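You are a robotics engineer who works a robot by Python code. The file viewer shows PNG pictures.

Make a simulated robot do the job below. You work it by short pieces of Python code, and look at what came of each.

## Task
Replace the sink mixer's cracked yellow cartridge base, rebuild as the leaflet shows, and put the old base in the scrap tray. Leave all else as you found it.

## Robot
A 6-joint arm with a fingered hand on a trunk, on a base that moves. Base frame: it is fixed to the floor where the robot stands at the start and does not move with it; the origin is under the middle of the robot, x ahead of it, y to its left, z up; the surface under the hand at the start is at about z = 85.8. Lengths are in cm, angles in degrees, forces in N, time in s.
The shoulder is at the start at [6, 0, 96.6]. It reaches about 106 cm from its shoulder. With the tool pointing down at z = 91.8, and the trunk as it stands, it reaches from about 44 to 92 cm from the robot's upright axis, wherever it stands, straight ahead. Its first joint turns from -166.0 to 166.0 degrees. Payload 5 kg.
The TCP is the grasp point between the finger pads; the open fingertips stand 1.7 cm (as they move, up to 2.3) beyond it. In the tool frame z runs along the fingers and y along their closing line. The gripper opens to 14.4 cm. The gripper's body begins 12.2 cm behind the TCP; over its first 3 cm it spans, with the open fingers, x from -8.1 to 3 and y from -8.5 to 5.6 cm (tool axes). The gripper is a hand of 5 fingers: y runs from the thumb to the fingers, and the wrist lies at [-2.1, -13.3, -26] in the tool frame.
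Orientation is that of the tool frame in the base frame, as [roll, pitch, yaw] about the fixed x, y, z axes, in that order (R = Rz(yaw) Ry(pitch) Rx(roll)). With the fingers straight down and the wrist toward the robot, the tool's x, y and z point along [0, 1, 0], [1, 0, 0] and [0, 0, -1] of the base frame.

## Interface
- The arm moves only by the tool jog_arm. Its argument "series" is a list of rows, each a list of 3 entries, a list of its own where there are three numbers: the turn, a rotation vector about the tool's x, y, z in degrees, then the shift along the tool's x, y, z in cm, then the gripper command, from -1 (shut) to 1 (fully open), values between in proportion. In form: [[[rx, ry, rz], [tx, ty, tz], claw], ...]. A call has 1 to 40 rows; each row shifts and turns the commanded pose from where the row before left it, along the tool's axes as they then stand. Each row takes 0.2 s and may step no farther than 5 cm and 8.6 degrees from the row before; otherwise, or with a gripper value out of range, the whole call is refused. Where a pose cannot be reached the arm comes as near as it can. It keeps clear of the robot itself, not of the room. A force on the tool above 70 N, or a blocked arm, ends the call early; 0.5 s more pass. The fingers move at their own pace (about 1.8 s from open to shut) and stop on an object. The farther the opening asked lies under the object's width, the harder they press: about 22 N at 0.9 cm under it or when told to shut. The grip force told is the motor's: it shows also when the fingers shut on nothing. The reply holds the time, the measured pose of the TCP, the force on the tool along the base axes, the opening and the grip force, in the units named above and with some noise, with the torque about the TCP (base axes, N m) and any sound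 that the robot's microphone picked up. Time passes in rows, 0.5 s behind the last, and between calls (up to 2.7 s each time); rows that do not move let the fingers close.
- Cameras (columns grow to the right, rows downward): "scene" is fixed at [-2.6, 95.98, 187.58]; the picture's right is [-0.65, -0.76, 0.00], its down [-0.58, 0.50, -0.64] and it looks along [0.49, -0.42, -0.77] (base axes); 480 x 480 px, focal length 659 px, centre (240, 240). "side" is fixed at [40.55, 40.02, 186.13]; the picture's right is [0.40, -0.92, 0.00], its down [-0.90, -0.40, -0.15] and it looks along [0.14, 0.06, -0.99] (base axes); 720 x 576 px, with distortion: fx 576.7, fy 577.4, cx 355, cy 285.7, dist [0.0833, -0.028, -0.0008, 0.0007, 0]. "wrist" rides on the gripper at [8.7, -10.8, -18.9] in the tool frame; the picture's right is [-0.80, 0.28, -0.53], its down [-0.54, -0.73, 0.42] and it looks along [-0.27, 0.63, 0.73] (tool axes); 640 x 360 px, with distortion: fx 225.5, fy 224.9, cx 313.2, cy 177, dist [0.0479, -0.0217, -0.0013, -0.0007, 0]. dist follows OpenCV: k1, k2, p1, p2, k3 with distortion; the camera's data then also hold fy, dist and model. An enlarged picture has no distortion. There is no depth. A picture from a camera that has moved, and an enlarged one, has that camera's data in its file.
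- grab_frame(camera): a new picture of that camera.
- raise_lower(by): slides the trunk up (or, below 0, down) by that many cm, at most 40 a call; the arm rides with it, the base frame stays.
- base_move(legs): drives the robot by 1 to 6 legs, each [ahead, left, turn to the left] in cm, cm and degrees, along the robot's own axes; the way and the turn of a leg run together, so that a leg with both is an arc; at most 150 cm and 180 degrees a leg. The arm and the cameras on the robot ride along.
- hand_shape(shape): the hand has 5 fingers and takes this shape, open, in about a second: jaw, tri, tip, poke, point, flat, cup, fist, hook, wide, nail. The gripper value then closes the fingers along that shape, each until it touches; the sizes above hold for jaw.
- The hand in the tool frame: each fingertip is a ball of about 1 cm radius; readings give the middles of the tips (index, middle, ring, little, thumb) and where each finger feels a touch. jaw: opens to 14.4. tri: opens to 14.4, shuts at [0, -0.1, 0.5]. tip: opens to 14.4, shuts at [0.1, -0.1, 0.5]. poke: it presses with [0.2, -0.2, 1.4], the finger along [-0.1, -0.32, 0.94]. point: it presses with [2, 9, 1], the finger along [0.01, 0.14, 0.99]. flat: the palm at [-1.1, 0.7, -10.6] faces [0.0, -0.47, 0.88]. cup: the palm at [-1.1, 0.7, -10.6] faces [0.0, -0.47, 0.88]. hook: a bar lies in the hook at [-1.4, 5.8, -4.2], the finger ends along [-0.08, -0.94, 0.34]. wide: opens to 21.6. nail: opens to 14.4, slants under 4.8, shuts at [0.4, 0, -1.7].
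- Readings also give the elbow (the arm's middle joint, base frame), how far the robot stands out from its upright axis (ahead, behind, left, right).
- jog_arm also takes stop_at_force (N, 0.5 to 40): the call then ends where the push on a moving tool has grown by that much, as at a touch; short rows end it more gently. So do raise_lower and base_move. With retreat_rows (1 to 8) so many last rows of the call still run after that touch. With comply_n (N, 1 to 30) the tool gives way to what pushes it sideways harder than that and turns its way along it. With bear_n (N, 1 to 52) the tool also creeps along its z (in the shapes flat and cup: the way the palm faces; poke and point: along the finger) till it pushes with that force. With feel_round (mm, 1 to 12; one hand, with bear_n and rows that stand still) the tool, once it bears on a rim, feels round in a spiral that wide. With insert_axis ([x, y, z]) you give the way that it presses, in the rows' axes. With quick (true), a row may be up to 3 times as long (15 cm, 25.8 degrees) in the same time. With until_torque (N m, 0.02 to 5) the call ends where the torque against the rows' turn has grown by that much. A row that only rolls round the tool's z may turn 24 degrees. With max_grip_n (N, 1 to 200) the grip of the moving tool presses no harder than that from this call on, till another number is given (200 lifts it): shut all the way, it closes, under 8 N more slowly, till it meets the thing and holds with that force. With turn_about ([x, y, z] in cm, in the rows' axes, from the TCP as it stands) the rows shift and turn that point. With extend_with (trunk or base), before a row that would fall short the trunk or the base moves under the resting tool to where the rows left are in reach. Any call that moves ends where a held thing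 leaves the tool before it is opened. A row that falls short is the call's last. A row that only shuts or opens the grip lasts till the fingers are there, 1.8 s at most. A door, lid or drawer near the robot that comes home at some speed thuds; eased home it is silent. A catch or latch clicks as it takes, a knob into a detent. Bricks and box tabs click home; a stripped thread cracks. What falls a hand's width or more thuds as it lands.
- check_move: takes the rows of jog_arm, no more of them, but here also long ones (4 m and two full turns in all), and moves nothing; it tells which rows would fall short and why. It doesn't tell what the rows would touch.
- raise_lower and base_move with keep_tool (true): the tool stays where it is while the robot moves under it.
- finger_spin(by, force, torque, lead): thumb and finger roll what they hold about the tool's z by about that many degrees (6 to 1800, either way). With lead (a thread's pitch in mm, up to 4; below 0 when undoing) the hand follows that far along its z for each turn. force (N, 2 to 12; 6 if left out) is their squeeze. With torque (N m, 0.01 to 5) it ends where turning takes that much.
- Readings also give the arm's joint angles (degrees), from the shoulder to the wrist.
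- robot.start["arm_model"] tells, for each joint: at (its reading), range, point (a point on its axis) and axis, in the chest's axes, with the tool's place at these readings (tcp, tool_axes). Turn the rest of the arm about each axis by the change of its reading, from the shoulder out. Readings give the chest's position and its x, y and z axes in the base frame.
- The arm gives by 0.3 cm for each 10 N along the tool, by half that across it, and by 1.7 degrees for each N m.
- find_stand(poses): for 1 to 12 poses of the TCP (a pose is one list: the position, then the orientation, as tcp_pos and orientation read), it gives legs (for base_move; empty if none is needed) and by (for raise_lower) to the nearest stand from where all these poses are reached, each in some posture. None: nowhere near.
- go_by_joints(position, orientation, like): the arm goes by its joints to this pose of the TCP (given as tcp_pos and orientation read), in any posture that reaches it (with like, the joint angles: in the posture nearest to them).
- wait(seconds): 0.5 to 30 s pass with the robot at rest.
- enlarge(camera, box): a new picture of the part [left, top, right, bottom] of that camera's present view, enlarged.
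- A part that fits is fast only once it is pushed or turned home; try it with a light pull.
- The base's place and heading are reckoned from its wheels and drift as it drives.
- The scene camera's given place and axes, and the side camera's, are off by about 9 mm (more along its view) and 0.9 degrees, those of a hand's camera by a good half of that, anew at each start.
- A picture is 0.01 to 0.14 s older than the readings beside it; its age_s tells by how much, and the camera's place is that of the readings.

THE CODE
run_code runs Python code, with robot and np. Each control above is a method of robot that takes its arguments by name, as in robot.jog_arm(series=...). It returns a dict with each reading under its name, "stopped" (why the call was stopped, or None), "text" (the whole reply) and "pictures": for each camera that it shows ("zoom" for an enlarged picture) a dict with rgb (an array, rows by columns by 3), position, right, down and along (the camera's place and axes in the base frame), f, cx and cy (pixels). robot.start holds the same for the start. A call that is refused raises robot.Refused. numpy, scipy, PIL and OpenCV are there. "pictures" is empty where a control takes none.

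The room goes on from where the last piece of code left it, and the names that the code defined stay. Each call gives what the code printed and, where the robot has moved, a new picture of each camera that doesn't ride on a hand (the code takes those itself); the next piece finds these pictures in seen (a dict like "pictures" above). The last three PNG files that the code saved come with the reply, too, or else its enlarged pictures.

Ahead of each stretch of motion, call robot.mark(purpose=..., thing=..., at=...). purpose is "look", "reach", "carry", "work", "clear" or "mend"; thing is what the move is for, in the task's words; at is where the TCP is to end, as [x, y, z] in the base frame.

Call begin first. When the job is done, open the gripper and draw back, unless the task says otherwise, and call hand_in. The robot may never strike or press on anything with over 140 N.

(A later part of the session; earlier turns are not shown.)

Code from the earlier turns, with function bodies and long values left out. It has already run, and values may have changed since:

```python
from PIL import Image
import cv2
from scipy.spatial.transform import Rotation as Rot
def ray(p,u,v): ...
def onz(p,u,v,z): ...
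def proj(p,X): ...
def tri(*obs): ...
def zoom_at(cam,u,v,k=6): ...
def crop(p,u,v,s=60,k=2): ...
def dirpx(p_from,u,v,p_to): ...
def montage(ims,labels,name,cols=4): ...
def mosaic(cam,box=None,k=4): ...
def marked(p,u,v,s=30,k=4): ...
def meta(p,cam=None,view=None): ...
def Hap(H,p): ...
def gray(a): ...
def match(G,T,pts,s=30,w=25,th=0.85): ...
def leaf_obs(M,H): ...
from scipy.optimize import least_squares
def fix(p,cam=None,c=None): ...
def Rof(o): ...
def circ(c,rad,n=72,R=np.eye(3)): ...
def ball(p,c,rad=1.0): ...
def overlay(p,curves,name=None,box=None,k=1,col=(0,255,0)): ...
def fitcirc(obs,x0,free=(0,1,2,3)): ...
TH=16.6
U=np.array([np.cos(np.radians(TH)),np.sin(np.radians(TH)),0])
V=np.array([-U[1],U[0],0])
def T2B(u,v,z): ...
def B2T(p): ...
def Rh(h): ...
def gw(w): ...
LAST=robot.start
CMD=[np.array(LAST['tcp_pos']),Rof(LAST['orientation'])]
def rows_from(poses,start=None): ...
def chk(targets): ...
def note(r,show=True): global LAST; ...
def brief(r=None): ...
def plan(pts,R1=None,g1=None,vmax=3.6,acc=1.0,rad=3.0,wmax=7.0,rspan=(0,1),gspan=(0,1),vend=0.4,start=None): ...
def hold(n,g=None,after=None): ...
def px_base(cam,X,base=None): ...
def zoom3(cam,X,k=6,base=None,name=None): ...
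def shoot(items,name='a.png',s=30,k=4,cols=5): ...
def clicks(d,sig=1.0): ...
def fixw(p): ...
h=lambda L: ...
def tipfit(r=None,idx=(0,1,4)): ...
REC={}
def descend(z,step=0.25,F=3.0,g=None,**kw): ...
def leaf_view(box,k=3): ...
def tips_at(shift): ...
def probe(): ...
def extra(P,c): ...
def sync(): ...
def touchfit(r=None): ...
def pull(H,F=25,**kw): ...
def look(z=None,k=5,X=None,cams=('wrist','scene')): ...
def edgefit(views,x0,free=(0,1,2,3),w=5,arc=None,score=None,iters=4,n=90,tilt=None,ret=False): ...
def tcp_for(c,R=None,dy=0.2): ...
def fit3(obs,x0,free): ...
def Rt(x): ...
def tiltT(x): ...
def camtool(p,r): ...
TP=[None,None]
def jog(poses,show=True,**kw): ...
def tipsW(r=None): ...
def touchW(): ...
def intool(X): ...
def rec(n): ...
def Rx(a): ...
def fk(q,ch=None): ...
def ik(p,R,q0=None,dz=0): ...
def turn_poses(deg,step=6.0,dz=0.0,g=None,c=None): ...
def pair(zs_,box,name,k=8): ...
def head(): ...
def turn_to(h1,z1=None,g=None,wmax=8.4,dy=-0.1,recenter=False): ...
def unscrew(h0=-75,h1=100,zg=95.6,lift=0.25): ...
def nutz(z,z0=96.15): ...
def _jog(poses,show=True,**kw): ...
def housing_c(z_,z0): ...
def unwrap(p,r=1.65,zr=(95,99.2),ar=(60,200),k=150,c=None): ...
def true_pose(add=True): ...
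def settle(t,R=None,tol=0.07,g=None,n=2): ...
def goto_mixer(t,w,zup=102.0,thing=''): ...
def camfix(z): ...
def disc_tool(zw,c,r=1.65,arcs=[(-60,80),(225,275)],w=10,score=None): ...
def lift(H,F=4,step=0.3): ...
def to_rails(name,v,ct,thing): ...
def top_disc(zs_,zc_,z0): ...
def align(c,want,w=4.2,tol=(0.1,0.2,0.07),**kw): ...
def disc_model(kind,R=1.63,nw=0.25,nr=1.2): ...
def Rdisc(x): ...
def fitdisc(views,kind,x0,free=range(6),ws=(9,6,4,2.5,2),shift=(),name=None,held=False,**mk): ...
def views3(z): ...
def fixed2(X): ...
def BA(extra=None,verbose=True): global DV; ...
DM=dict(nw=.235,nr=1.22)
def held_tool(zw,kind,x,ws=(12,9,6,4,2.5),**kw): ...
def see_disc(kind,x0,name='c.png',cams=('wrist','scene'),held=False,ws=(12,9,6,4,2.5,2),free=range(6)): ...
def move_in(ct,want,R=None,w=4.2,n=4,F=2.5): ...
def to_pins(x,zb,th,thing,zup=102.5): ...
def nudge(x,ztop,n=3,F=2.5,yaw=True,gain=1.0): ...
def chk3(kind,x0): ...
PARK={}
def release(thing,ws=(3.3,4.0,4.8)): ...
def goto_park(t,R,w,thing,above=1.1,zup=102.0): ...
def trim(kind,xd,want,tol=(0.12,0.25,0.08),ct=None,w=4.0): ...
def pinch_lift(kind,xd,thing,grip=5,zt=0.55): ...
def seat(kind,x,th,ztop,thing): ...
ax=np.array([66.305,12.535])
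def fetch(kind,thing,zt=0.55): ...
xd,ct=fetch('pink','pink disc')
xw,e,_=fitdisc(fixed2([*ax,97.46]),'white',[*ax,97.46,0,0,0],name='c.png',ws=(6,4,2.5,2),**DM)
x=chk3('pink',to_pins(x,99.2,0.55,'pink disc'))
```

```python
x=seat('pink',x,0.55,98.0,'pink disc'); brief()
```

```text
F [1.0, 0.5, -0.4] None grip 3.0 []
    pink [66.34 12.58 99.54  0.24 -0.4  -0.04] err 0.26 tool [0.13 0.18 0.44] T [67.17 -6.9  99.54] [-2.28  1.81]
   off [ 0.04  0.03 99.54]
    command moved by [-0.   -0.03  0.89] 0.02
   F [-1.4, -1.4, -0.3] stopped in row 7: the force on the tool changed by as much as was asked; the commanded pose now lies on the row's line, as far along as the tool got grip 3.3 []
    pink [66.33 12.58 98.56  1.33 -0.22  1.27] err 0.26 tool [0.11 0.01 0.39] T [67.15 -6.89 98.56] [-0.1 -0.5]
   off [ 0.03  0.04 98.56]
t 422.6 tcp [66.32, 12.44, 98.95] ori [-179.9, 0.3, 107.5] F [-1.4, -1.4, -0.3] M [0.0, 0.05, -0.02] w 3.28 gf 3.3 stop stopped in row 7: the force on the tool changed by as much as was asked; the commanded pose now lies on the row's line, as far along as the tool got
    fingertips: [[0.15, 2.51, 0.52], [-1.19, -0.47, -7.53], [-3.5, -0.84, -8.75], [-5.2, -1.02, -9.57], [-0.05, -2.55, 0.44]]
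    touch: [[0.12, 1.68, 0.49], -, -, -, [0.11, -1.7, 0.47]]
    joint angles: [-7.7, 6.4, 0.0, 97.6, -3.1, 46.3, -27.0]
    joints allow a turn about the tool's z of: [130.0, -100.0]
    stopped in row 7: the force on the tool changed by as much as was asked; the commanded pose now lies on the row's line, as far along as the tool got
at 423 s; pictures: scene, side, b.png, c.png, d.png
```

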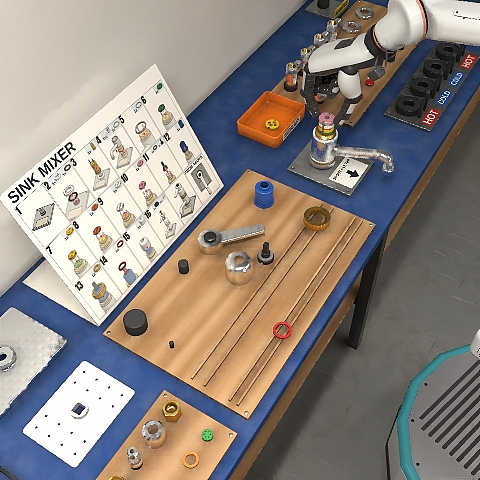

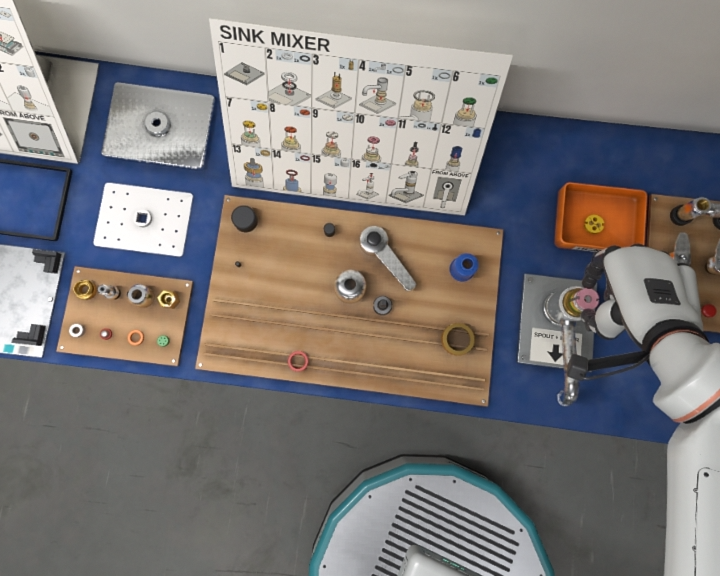

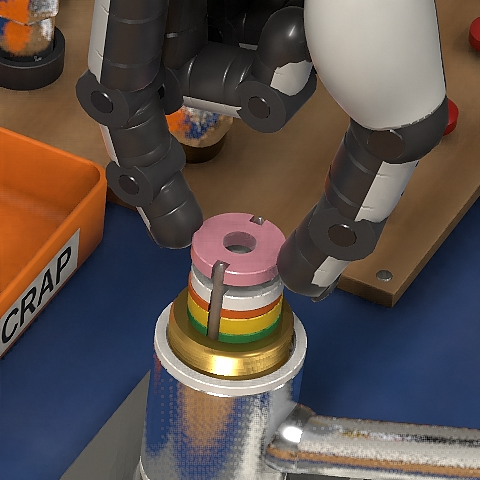

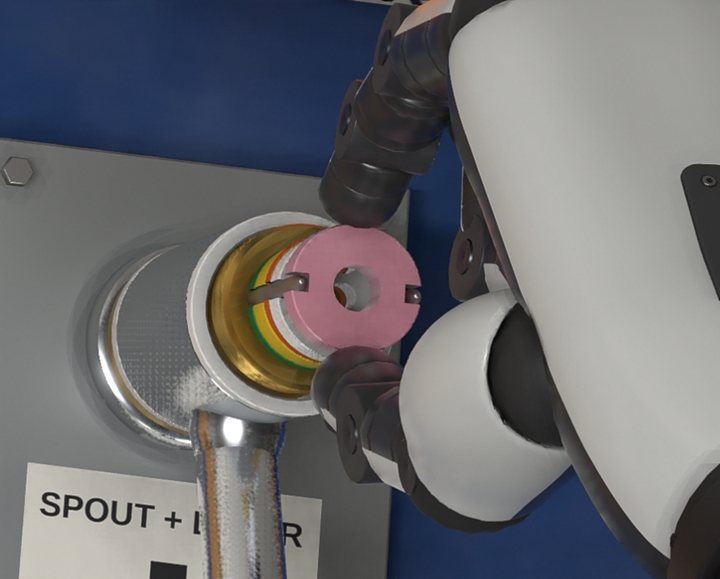

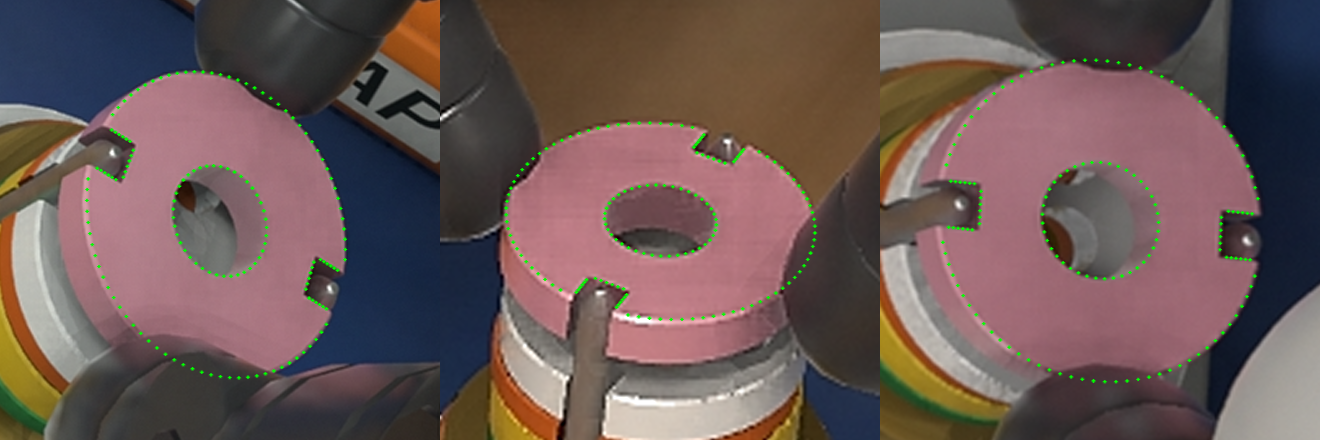

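```python
xx=x.copy(); xx[:2]+= [0.06,0.04]
x0=nudge(xx,98.0-0.15,n=4,gain=1.0,F=3.0); x0[:2]=ax; x0[2]=max(x0[2],98.0)
x=chk3('pink',x0); brief()
```

```text
F [1.4, -0.5, 1.7] None grip 3.0 []
    pink [66.31 12.58 98.05  0.75  0.41 -1.06] err 0.26 tool [0.17 0.19 0.42] T [67.14 -6.88 98.05] [0.36 1.28]
   off [ 0.02  0.05 98.05]
t 423.6 tcp [66.06, 12.41, 98.43] ori [179.9, 0.0, 106.2] F [1.4, -0.5, 1.7] M [0.02, -0.03, 0.02] w 2.86 gf 3.0 stop None
    fingertips: [[0.05, 2.57, 0.55], [-1.19, -0.47, -7.53], [-3.5, -0.84, -8.75], [-5.2, -1.02, -9.57], [0.19, -2.54, 0.4]]
    touch: [[0.12, 1.78, 0.6], -, -, -, [0.2, -1.5, 0.49]]
    joint angles: [-7.9, 6.0, 0.0, 98.9, -3.7, 44.8, -24.6]
    joints allow a turn about the tool's z of: [130.0, -100.0]
at 424 s; pictures: scene, side, b.png, c.png, d.png
```

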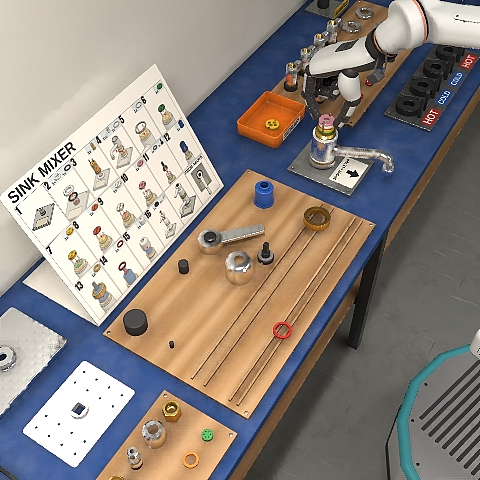

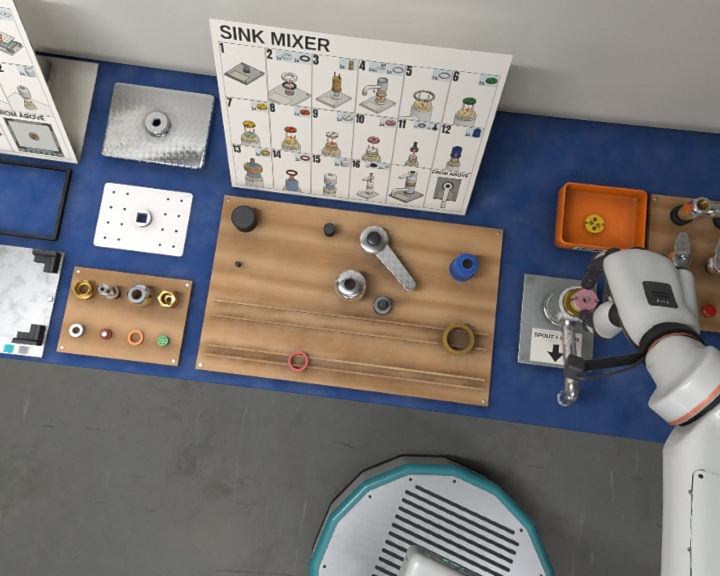

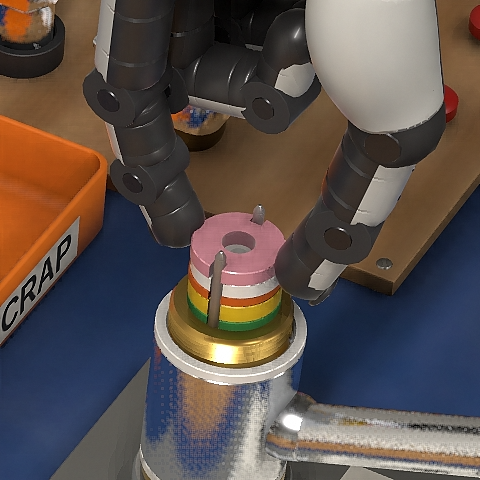

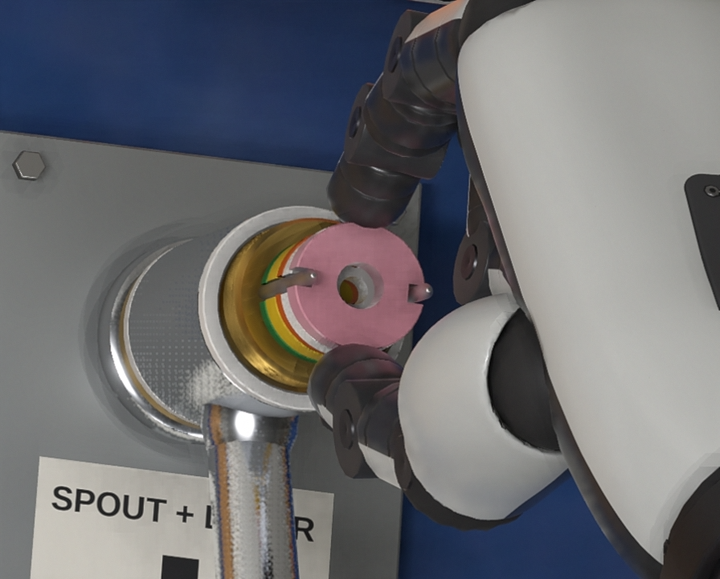

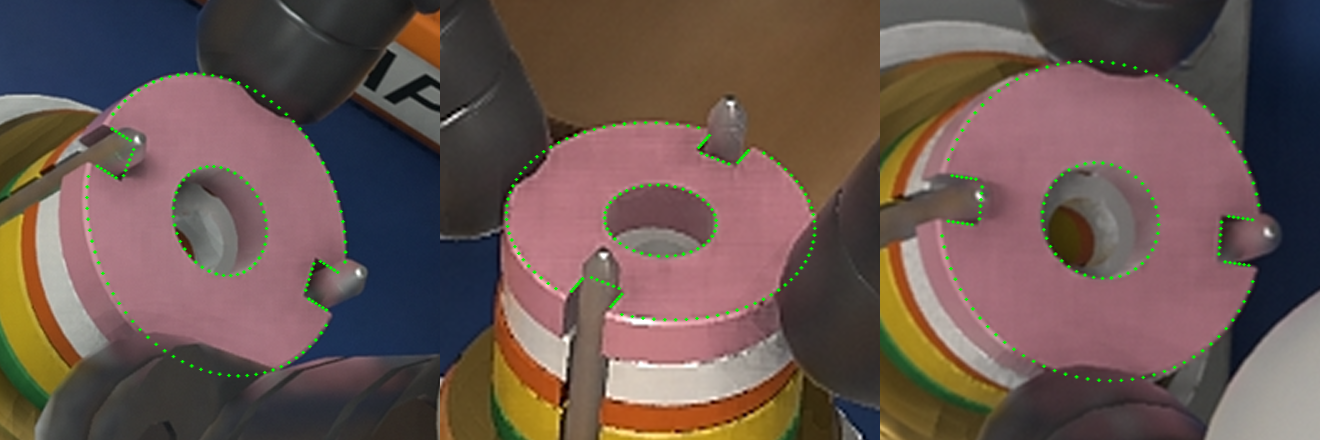

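```python
for k in REC:
    if 'stem' in k: 
        r=REC[k]; print(k,r[0],np.degrees(np.arctan2(r[1][1,1],r[1][0,1])),r[2]['tcp_pos'],r[2]['grip_width'],r[2].get('touch'), r[3] if len(r)>3 else '')
Xs=np.array([54.75,40.45,87.5])
vs=fixed2(Xs)
ims=[]
for p in vs:
    c=proj(p,Xs); hw=int(3.2*p['f']/np.linalg.norm(Xs-p['position'])); k=320/hw
    M=np.array([[k,0,320-k*c[0]],[0,k,320-k*c[1]]]); ims.append(Image.fromarray(cv2.warpAffine(p['rgb'],M,(640,640),flags=cv2.INTER_CUBIC)))
montage(ims,['',''],'a.png',cols=2)
```

```text
stem_pick [ 66.25  12.49 102.17] 16.591389121599903 [66.37, 12.61, 102.19] 0.36 [[0.24, 0.29, 0.76], None, None, None, [0.01, -0.6, 0.35]] [ 66.37  12.47 102.25]
stem_place [54.72 40.28 89.95] 16.593453506605147 [54.66, 40.32, 89.83] 0.24 [[0.26, 0.31, 0.56], None, None, None, [0.1, -0.62, 0.32]] [54.81 40.39 89.97]
at 424 s; pictures: a.png
```

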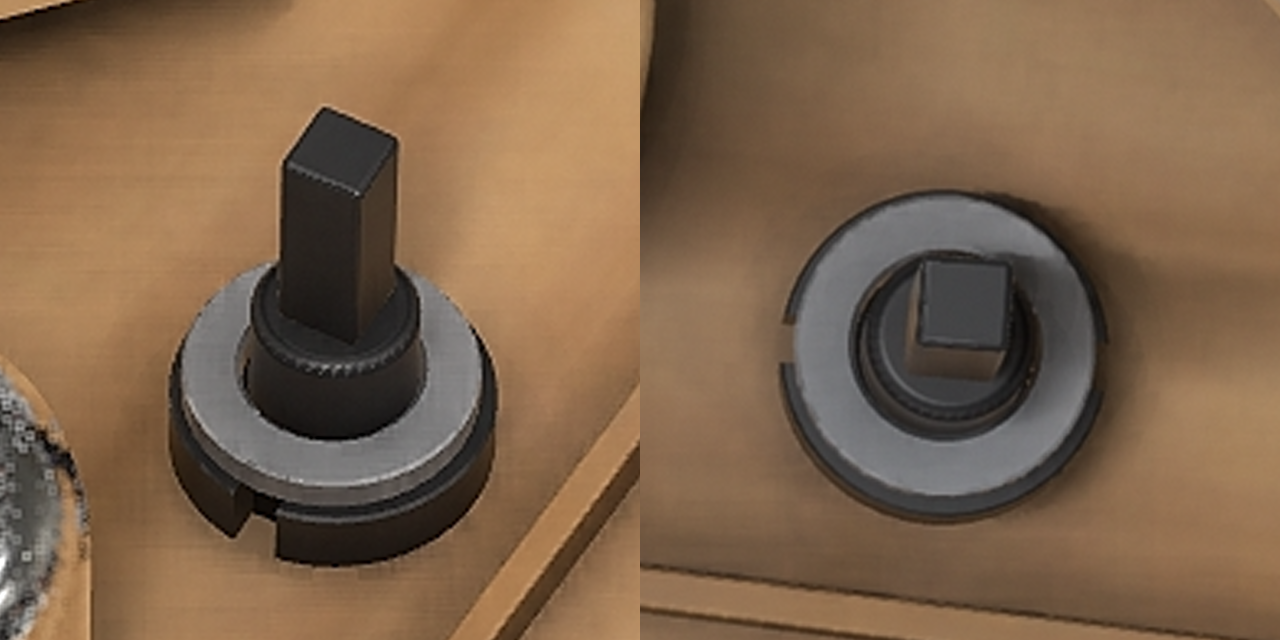

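```python
def ring_(r,z,n=None,skip=0):
    n=n or int(40*r)+20; a=np.linspace(0,2*np.pi,n,endpoint=False)
    if skip: a=a[np.abs(np.sin(a))*r>skip]
    return np.c_[r*np.cos(a),r*np.sin(a),z+0*a],np.c_[-np.sin(a),np.cos(a),0*a]
def seg_(a,b,d=0.1):
    a,b=np.array(a,float),np.array(b,float); L=np.linalg.norm(b-a); n=max(2,int(L/d)); t=(np.arange(n)+.5)/n
    return a+t[:,None]*(b-a),np.tile((b-a)/L,(n,1))
def stem_model(q):
    # local x along V (notches), origin at the flange's underside
    Rf,hf,Rw,hw,Rc,hc,s,H=q
    E=[ring_(Rf,0,86,skip=.3),ring_(Rf,hf,86,skip=.3),ring_(Rw,hw,80),ring_(Rc,hc,50)]
    c=[(s,s),(-s,s),(-s,-s),(s,-s)]
    for i in range(4):
        E.append(seg_([*c[i],H],[*c[(i+1)%4],H],2*s/8.001)); E.append(seg_([*c[i],hc+.15],[*c[i],H-.1],(H-hc-.25)/14.001))
    for sx in(1,-1):
        for sy in(1,-1): E.append(seg_([sx*np.sqrt(Rf**2-.235**2),sy*.235,0.05],[sx*np.sqrt(Rf**2-.235**2),sy*.235,hf-.05],(hf-.1)/7.001))
    def ins(Q,m=0.03):
        r=np.hypot(Q[...,0],Q[...,1]); z=Q[...,2]
        return ((r<Rf-m)&(z>m)&(z<hf-m))|((r<Rw-m)&(z>m)&(z<hw-m))|((r<Rc-m)&(z>m)&(z<hc-m))|((np.abs(Q[...,:2]).max(-1)<s-m)&(z>m)&(z<H-m))
    return np.vstack([e[0] for e in E]),np.vstack([e[1] for e in E]),ins
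def fingers_hide(p,X,rad=1.15):
    """True where the finger ends stand between camera p and X"""
    hid=np.zeros(len(X),bool); o=np.array(p['position']); d=X-o; L=np.linalg.norm(d,axis=1); d=d/L[:,None]
    ft=np.array(LAST['fingertips'])
    for i,t in enumerate(ft):
        if t[2]<-3.5: continue
        dirv=np.array([0,-0.55,-0.83]) if i==4 else np.array([0,0.45,-0.89])
        for s in np.arange(0,7,0.5):
            c=TP[0]+TP[1]@(t+s*dirv); al=(c-o)@d.T
            hid|=(np.linalg.norm(o+d*al[:,None]-c,axis=1)<rad+0.06*s)&(al<L+0.3)
    return hid
def fitsolid(views,model,q0,x0,free=range(6),qfree=(),ws=(9,6,4,2.5,2),shift=(),name=None,held=False,mid=2.0,half=3.2):
    x=np.r_[np.array(x0,float),np.zeros(6-len(x0))]; q=np.array(q0,float); free=list(free); qfree=list(qfree); sh=np.zeros((len(views),2))
    ims=[cv2.GaussianBlur(np.sqrt(p['rgb'].astype(np.float32))*16,(0,0),0.8) for p in views]
    def samp(im,g): return cv2.remap(im,g[...,0].astype(np.float32),g[...,1].astype(np.float32),cv2.INTER_LINEAR)
    for w in ws:
        P,T,ins=model(q); Rm=Rdisc(x); X=x[:3]+P@Rm.T; E=[]; VIS=[]
        for j,(p,im) in enumerate(zip(views,ims)):
            o=(np.array(p['position'])-x[:3])@Rm; d=o-P; d/=np.linalg.norm(d,axis=1)[:,None]
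            vis=~ins(P[:,None]+np.arange(0.05,8,0.05)[None,:,None]*d[:,None]).any(1)
            if held: vis&=~fingers_hide(p,X)
            uv=proj(p,X)+sh[j]; t=proj(p,X+0.01*T@Rm.T)+sh[j]-uv; tl=np.linalg.norm(t,axis=1); t/=tl[:,None]; nn=np.c_[t[:,1],-t[:,0]]
            sc_=p['f']/np.linalg.norm(x[:3]-p['position'])/40; vis&=tl>0.01*40*sc_*0.25
            vis&=(uv>4).all(1)&(uv[:,0]<p['rgb'].shape[1]-4)&(uv[:,1]<p['rgb'].shape[0]-4); VIS.append(vis)
            ww=max(2,w*sc_); s=np.arange(-ww,ww+.01,.25); g=uv[:,None]+s[None,:,None]*nn[:,None]
            pr=sum(samp(im,g+k*t[:,None]) for k in(-1.5,0,1.5))/3
            sc=np.minimum(np.linalg.norm(np.gradient(pr,axis=1),axis=2),1e9)**0.5*np.exp(-0.35*(s/ww)**2)
            k=sc.argmax(1); ok=vis&(k>0)&(k<len(s)-1)&(sc.max(1)>0.8)
            E.append((p,ok,g[np.arange(len(P)),k][ok],nn[ok],j))
        def res(y):
            xx=x.copy(); xx[free]=y[:len(free)]; qq=q.copy(); qq[qfree]=y[len(free):len(free)+len(qfree)]; ss=sh.copy()
            if shift: ss[list(shift)]=y[len(free)+len(qfree):].reshape(-1,2)
            X=xx[:3]+(model(qq)[0] if qfree else P)@Rdisc(xx).T
            return np.concatenate([((np.atleast_2d(proj(p,X[ok]))+ss[j]-e)*nn).sum(1) for p,ok,e,nn,j in E if ok.any()]+[ss.ravel()*0.05])
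        s_=least_squares(res,np.r_[x[free],q[qfree],sh[list(shift)].ravel()],loss='cauchy',f_scale=0.7)
        x[free]=s_.x[:len(free)]; q[qfree]=s_.x[len(free):len(free)+len(qfree)]
        if shift: sh[list(shift)]=s_.x[len(free)+len(qfree):].reshape(-1,2)
    if name:
        tiles=[]; X=x[:3]+model(q)[0]@Rdisc(x).T; cm=x[:3]+Rdisc(x)[:,2]*mid; S=520
        for j,p in enumerate(views):
            c=proj(p,cm)+sh[j]; hw=half*p['f']/np.linalg.norm(cm-p['position']); k=S/2/hw
            M=np.array([[k,0,S/2-k*c[0]],[0,k,S/2-k*c[1]]]); im=cv2.warpAffine(p['rgb'],M,(S,S),flags=cv2.INTER_CUBIC)
            for a in (np.atleast_2d(proj(p,X[VIS[j]]))+sh[j]-c)*k+S/2: cv2.circle(im,tuple(int(b*16) for b in a),16,(0,255,0),-1,cv2.LINE_AA,4)
            tiles.append(Image.fromarray(im))
        montage(tiles,['']*len(tiles),name,cols=len(tiles))
    return x,q,round(float(np.median(np.abs(s_.fun))),2),sh[list(shift)]
QS=[1.63,0.8,1.48,1.1,0.82,2.1,0.44,4.6]
xs,q,e,_=fitsolid(vs,stem_model,QS,[54.8,40.45,85.85,0,0,0],free=(0,1,2,5),name='a.png'); print(xs,q,e)
xs,q,e,_=fitsolid(vs,stem_model,QS,xs,free=(0,1,2,5),qfree=range(8),ws=(6,4,3,2,2),name='b.png'); print(xs,q,e)
```

```text
[ 54.52  40.48  85.85   0.     0.   -13.54] [1.63 0.8  1.48 1.1  0.82 2.1  0.44 4.6 ] 0.46
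[54.52 40.48 85.84  0.    0.   -8.66] [1.64 0.83 1.5  1.13 0.85 2.13 0.41 4.58] 0.26
at 424 s; pictures: a.png, b.png
```

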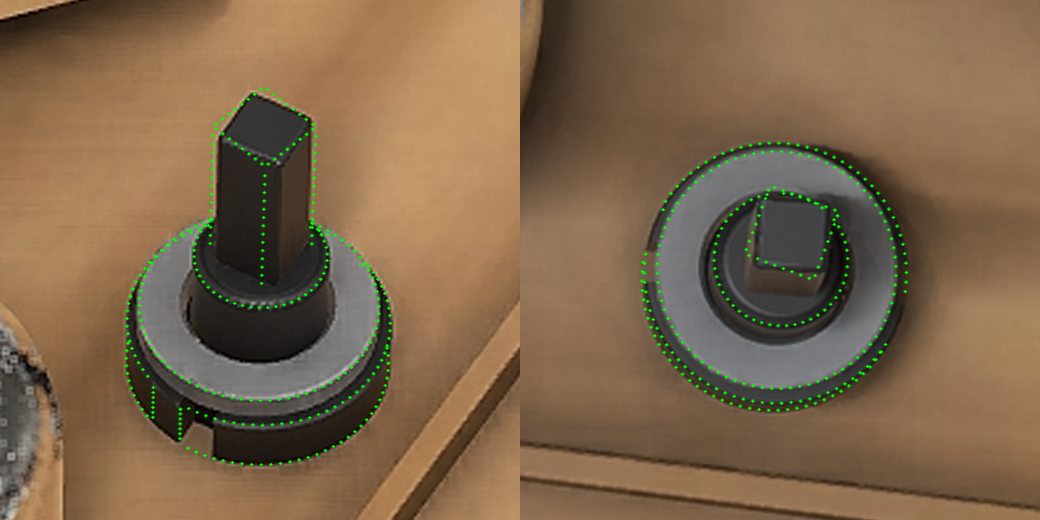

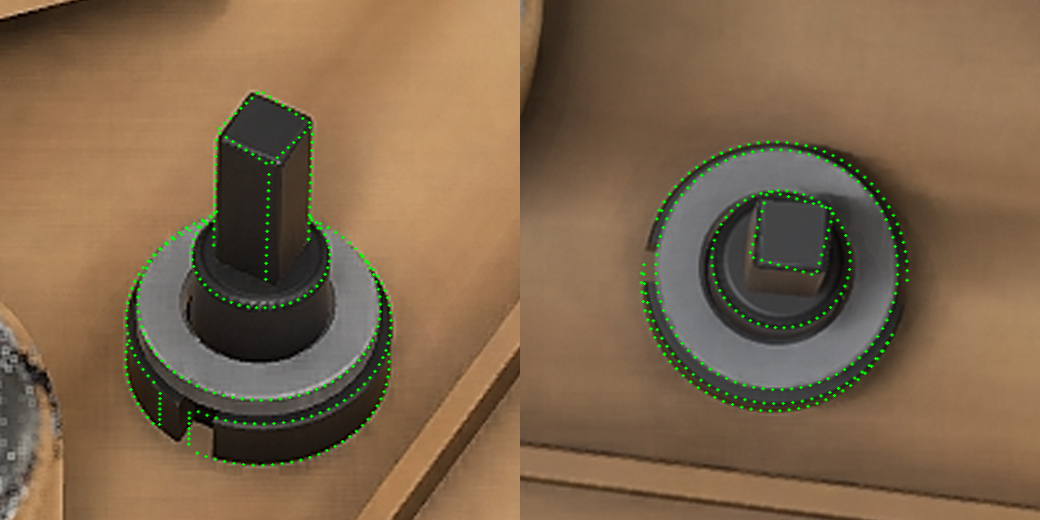

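```python
QS=[1.64,0.8,1.5,1.12,0.85,2.13,0.41,4.58]
xs,q,e,_=fitsolid(vs,stem_model,QS,[54.52,40.48,85.84,0,0,4],free=(0,1,2,5),qfree=range(8),ws=(4,3,2,2),name='b.png'); print(xs,q,e)
QS=list(q)
```

```text
[54.52 40.48 85.85  0.    0.    3.3 ] [1.64 0.83 1.5  1.12 0.85 2.13 0.43 4.57] 0.26
at 424 s; pictures: b.png
```

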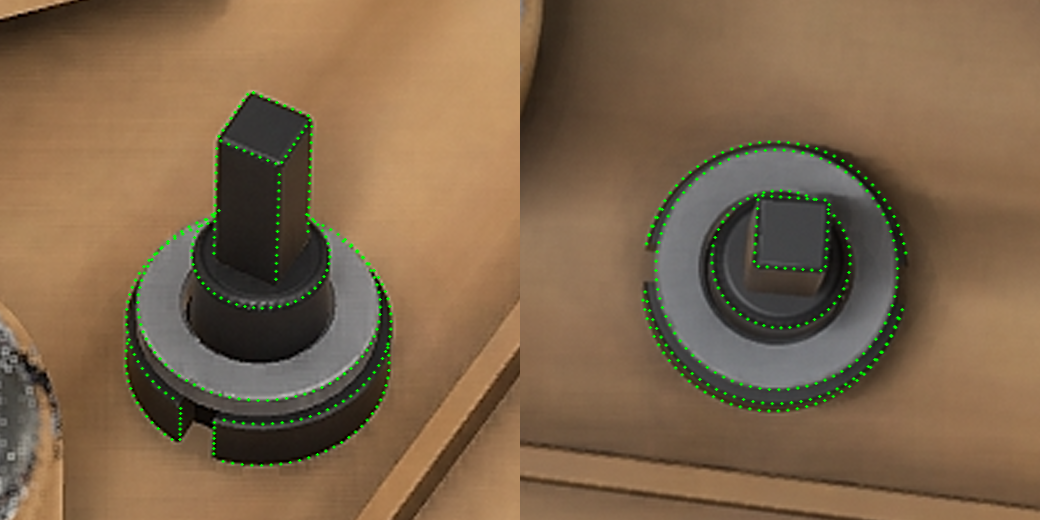

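```python
release('pink disc')
R=Rh(TH+xs[5]); want=np.array([0.08,-0.08,0]); t=np.r_[xs[:2],89.9]-R@want
goto_park(t,R,3.0,'stem',above=0.8); brief()
def see_solid(model,Q,x0,cams=('wrist','scene'),held=False,free=range(6),ws=(9,6,4,2.5,2),mid=2.0,half=3.2,name='d.png',k=5):
    z=look(X=np.array(x0[:3])+[0,0,mid],k=k,cams=cams); vs=[camfix(a) if a['cam']=='wrist' else fix(a) for a in z]
    x,_,e,s=fitsolid(vs,model,Q,x0,free=free,ws=ws,name=name,held=held,shift=(0,) if len(cams)==3 else (),mid=mid,half=half)
    print('   fit',x,'err',e,'tool',intool(x[:3]),'off',B2T(x[:3]-[*ax,0]),s.ravel()); return x,vs
x,vs=see_solid(stem_model,QS,xs,cams=('wrist',),held=True,free=(0,1))
print(intool(xs[:3]))
xw,e,_=fitdisc(fixed2([*ax,98.0]),'pink',[*ax,98.0,0,0,0],name='c.png',ws=(6,4,2.5,2),**DM); print(xw,e)
```

```text
t 429.1 tcp [54.63, 40.57, 90.72] ori [-179.7, 0.0, 109.6] F [0.4, -0.2, 0.4] M [0.0, 0.02, -0.02] w 2.77 gf 0.0 stop None
    fingertips: [[0.0, 2.48, 0.56], [-1.32, -0.58, -6.75], [-3.47, -1.01, -7.92], [-5.16, -1.17, -8.79], [-0.01, -2.69, 0.4]]
    joint angles: [-42.7, 11.8, 0.0, 102.9, -35.3, 38.6, 30.6]
    joints allow a turn about the tool's z of: [110.0, -10.0]
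   fit [54.58 40.44 85.85  0.    0.    3.3 ] err 0.45 tool [-0.09  0.    4.87] off [-3.26 30.09 85.85] []
[-0.03 -0.04  4.87]
[66.27 12.57 98.01  0.19  0.68  0.1 ] 0.28
at 429 s; pictures: scene, side, a.png, d.png, c.png
```

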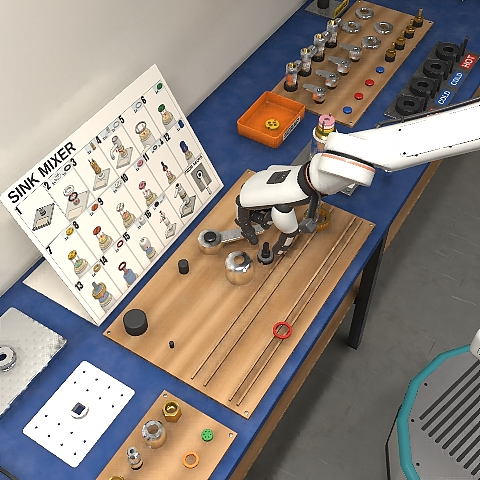

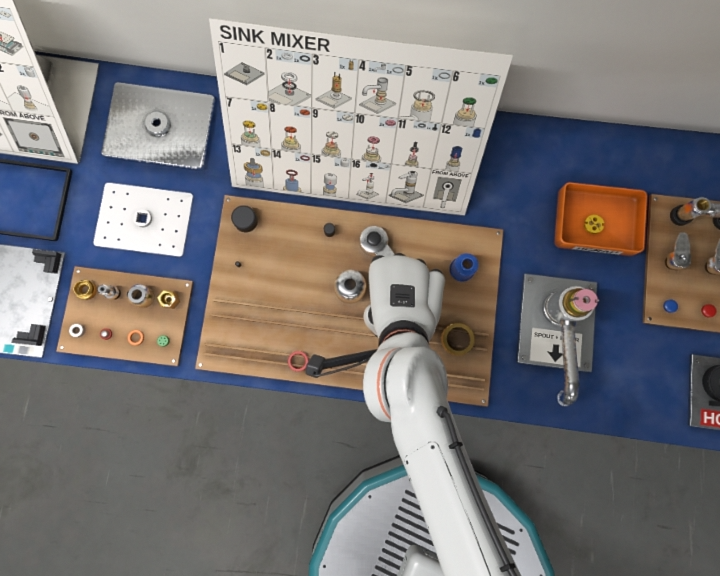

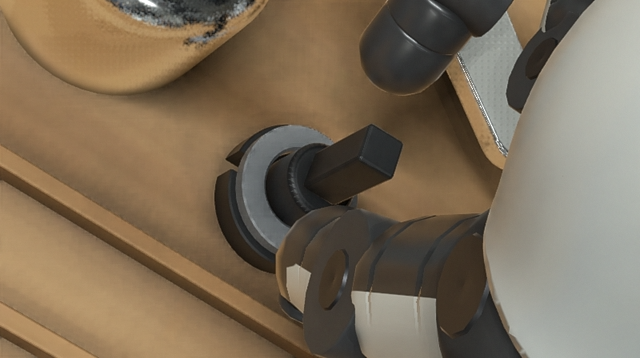

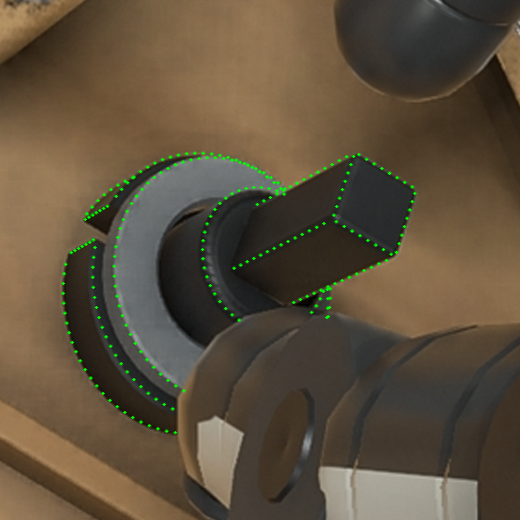

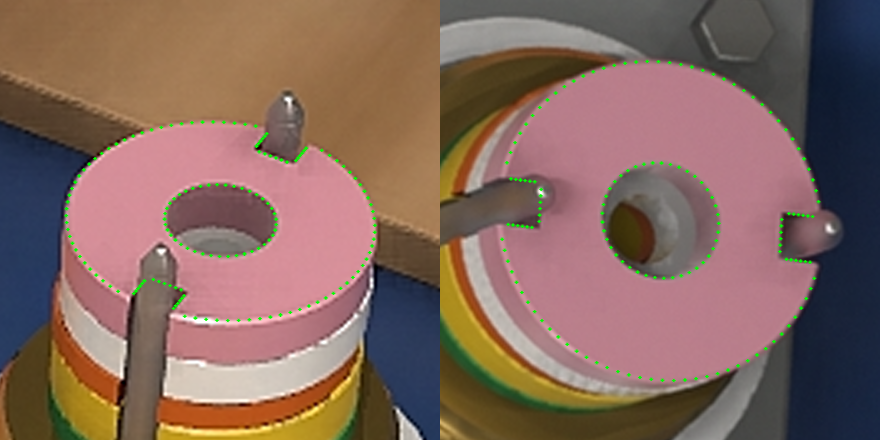

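```python
move_in(np.array([-0.06,-0.02,4.87]),np.array([0.08,-0.1,4.05]),w=2.2,n=3)
print(LAST['stopped'],intool(xs[:3]))
jog(hold(3,-1),max_grip_n=9,show=False); brief()
robot.mark(purpose='carry',thing='stem',at=[*ax,102.1])
jog([(CMD[0]+[0,0,d],CMD[1],-1) for d in (0.15,0.4,0.8,1.4)],show=False); brief()
x0=xs.copy(); x0[2]+=1.4
x,vs=see_solid(stem_model,QS,x0,held=True)
```

```text
None [ 0.22 -0.09  3.96]
t 432.0 tcp [54.65, 40.37, 89.86] ori [-179.7, 0.0, 109.6] F [-0.3, 0.3, 0.1] M [-0.02, -0.02, 0.03] w 0.48 gf 8.7 stop None
    mean force: [-0.03, -0.07, 0.16]
    fingertips: [[0.21, 0.98, 0.61], [-1.12, -0.63, -7.99], [-3.52, -0.87, -8.92], [-5.09, -0.99, -9.76], [-0.01, -1.47, 0.46]]
    touch: [[0.17, 0.31, 0.58], -, -, -, [0.01, -0.6, 0.37]]
    joint angles: [-42.5, 12.3, 0.0, 103.5, -35.4, 37.4, 31.3]
    joints allow a turn about the tool's z of: [110.0, -10.0]
t 433.2 tcp [54.68, 40.42, 91.21] ori [-179.7, 0.0, 109.6] F [0.2, 0.0, -0.7] M [-0.03, -0.01, 0.05] w 0.48 gf 9.1 stop None
    fingertips: [[0.21, 0.98, 0.61], [-1.23, -0.31, -8.3], [-3.52, -0.7, -9.25], [-5.24, -0.81, -10.01], [-0.01, -1.47, 0.46]]
    touch: [[0.24, 0.37, 0.61], -, -, -, [0.11, -0.58, 0.35]]
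    joint angles: [-42.5, 11.5, 0.0, 102.5, -34.8, 39.3, 29.5]
    joints allow a turn about the tool's z of: [110.0, -10.0]
   fit [54.43 40.5  87.33  0.32  1.72  6.9 ] err 0.35 tool [ 0.21 -0.18  3.9 ] off [-3.39 30.2  87.33] []
at 433 s; pictures: scene, side, a.png, b.png, d.png
```

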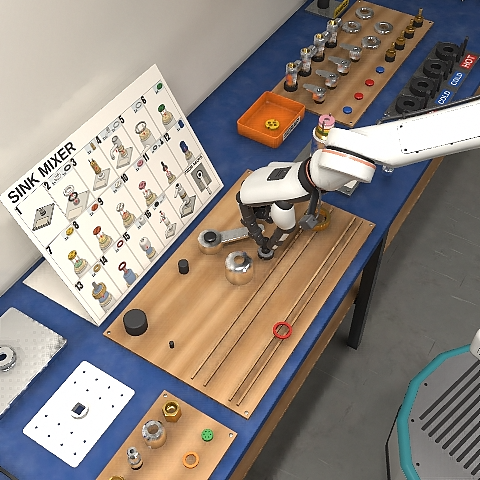

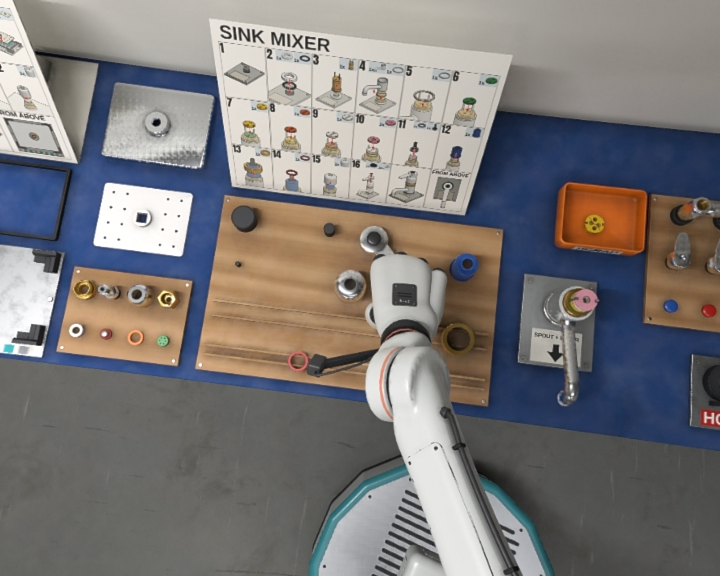

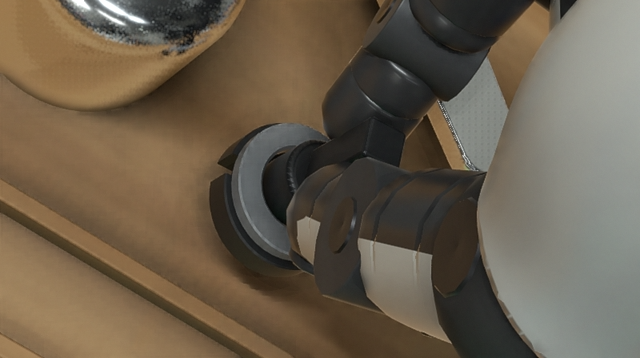

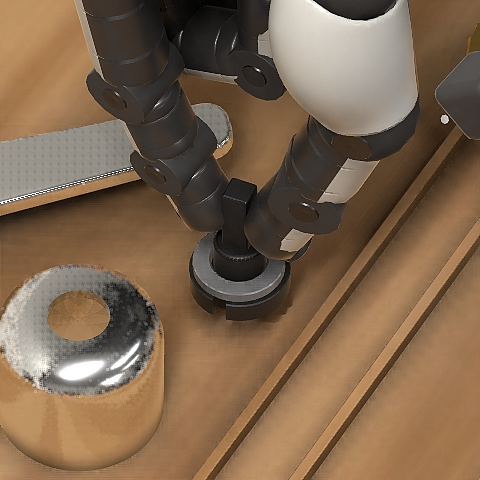

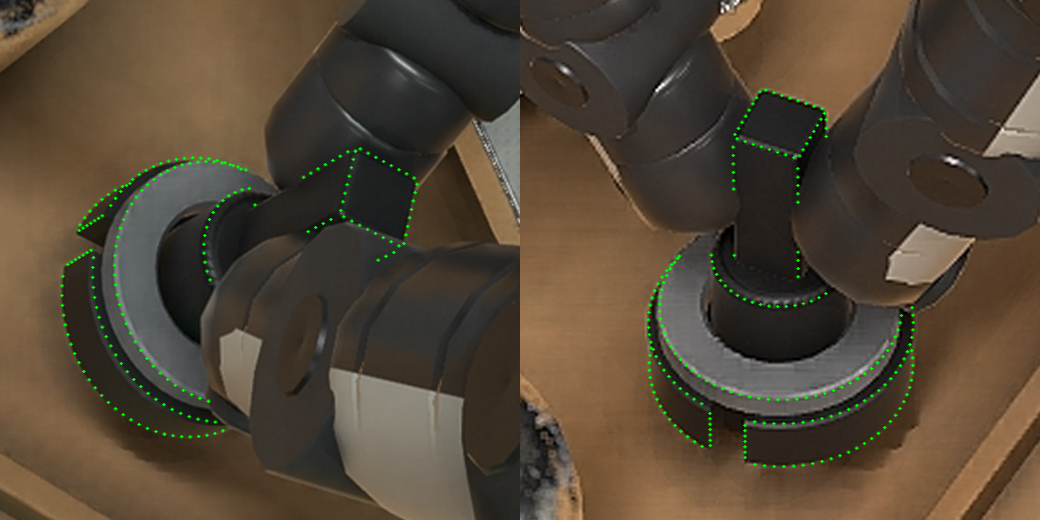

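```python
def level_R(x,yaw=True,tilt=1.0):
    x1=np.r_[x[:3],x[3]*(1-tilt),x[4]*(1-tilt),0 if yaw else x[5]]
    return Rdisc(x1)@Rdisc(x).T@CMD[1]
def carry_to(x,zb,thing,zclear,yaw=True,tilt=1.0,R=None,vmax=3.2,rad=(5,5,1.6)):
    """x: pose of the held part's underside; it ends over the axis at zb, passing at zclear"""
    ct=intool(x[:3]); R=level_R(x,yaw,tilt) if R is None else R; t=np.array([*ax,zb])-R@ct; zup=t[2]+zclear-zb
    robot.mark(purpose='carry',thing=thing,at=t.tolist()); a=B2T(CMD[0])
    Rp=TP[1].T@Rdisc(x)
    jog(plan([[CMD[0][0],CMD[0][1],max(97.5,zup-6)],T2B(a[0]+0.75*(67-a[0]),min(4,a[1]-5),zup),[t[0],t[1],zup],t],R,rad=list(rad),acc=0.6,vmax=vmax,vend=0.25,rspan=(0.15,0.9)))
    return pose6(TP[0]+TP[1]@ct,TP[1]@Rp)
def pose6(p,Rm):
    n=Rm[:,2]; rv=np.cross([0,0,1],n); s=np.linalg.norm(rv); rv=rv/max(s,1e-9)*np.arcsin(min(1,s))
    Rz=Rot.from_rotvec(-rv).as_matrix()@Rm; yaw=(np.degrees(np.arctan2(Rz[1,0],Rz[0,0]))-TH-90+180)%360-180
    return np.r_[p,np.degrees(rv@U),np.degrees(rv@V),yaw]
x0=carry_to(x,99.15,'stem',101.8); print(x0)
x,vs=see_solid(stem_model,QS,x0,held=True,cams=('wrist','scene','side'),ws=(7,5,4,2.5,2))
```

```text
t 437.2 tcp [66.54, 12.42, 103.01] ori [178.3, 0.4, 103.1] F [-0.5, 0.1, 0.0] M [-0.03, 0.0, 0.02] w 0.45 gf 9.6 stop None
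    fingertips: [[0.21, 0.98, 0.61], [-1.23, -0.31, -8.3], [-3.6, -0.61, -9.26], [-5.28, -0.75, -10.06], [0.08, -1.52, 0.38]]
    touch: [[0.19, 0.33, 0.64], -, -, -, [0.07, -0.58, 0.4]]
    joint angles: [-8.8, 4.2, 0.0, 95.2, -9.2, 48.8, -18.9]
    joints allow a turn about the tool's z of: [120.0, -100.0]
    cmd [ 66.4   12.37 103.05] true [ 66.51  12.47 102.97] dT [ 0.13  0.06 -0.09] drot [0.12 0.   0.04]
[66.41 12.64 99.06  0.09 -0.24  0.38]
   fit [66.38 12.68 99.1   0.68 -0.4  -1.06] err 0.38 tool [ 0.26 -0.19  3.86] off [ 0.12  0.12 99.1 ] [-0.56  0.06]
at 437 s; pictures: scene, side, b.png, c.png, d.png
```

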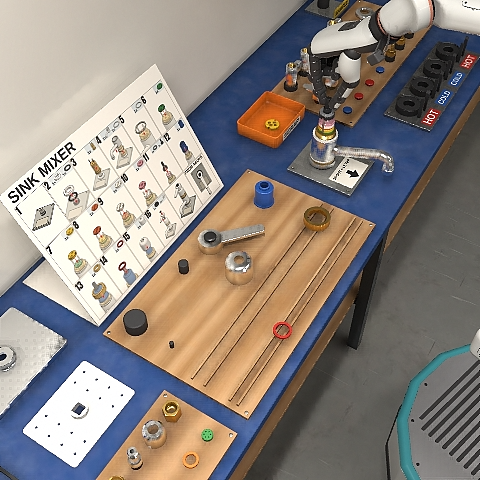

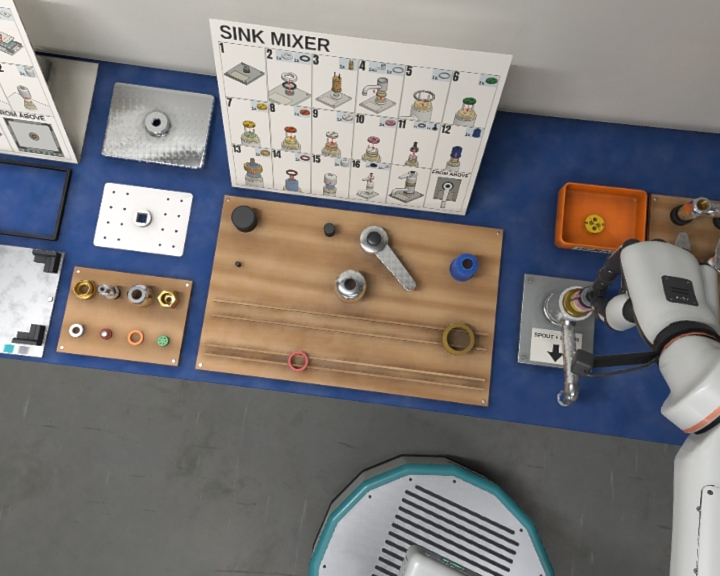

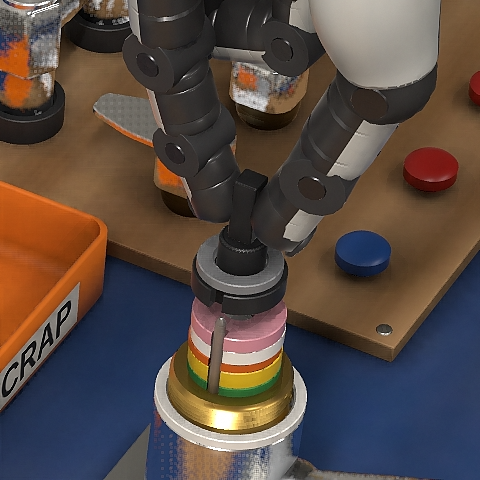

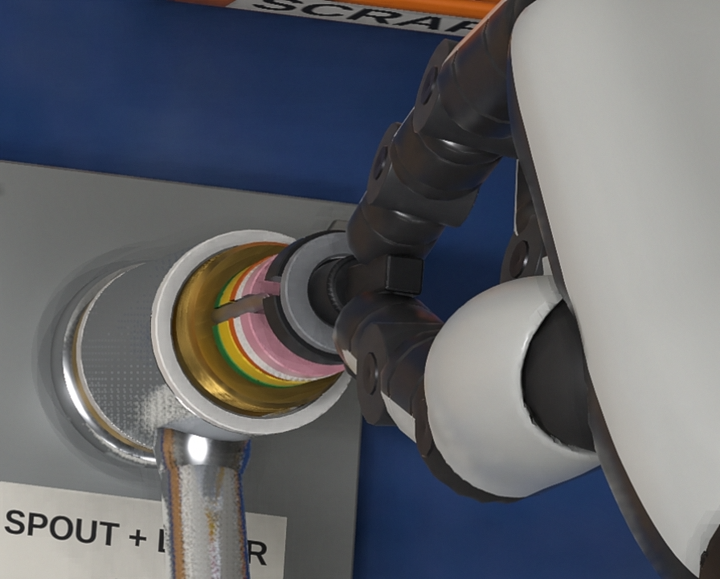

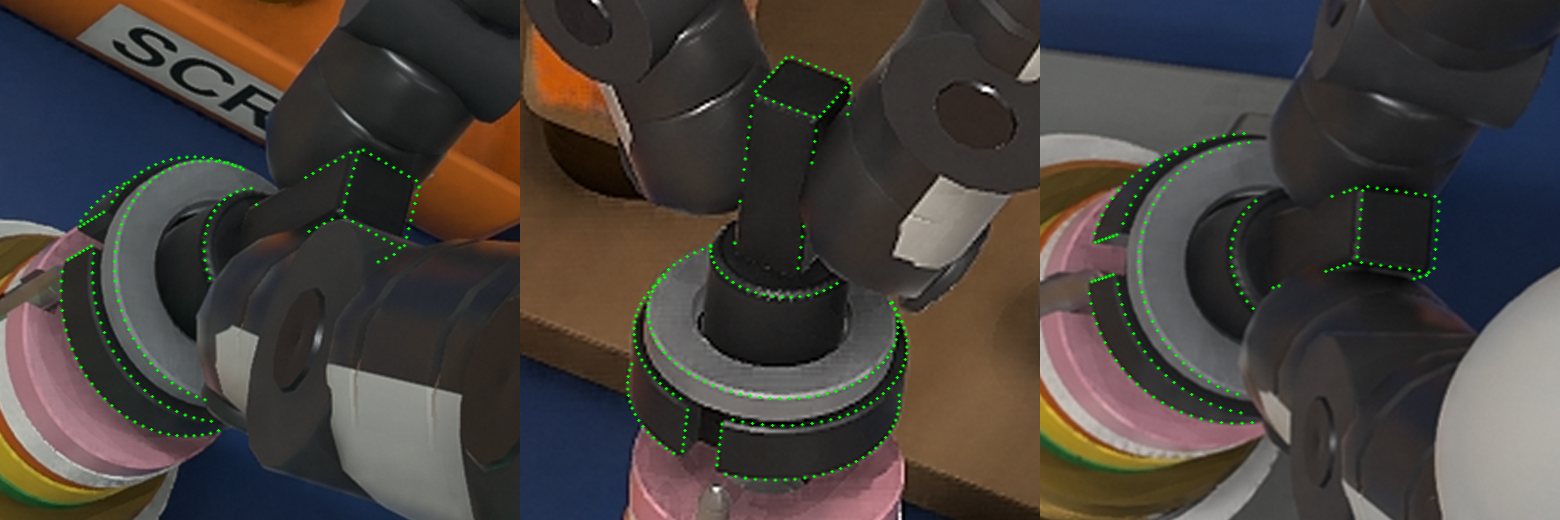

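```python
def sstem(x0): return see_solid(stem_model,QS,x0,held=True,cams=('wrist','scene','side'),ws=(7,5,4,2.5,2))[0]
robot.mark(purpose='work',thing='stem',at=[*ax,101.9])
x=sstem(nudge(x,98.8,n=3,gain=0.85,yaw=False))
```

```text
F [-0.1, -0.4, -1.5] None grip 9.4 []
   fit [66.38 12.44 98.84 -0.17 -0.64 -1.15] err 0.3 tool [ 0.25 -0.19  3.8 ] off [ 0.05 -0.11 98.84] [-1.42  0.5 ]
at 438 s; pictures: scene, side, b.png, c.png, d.png
```

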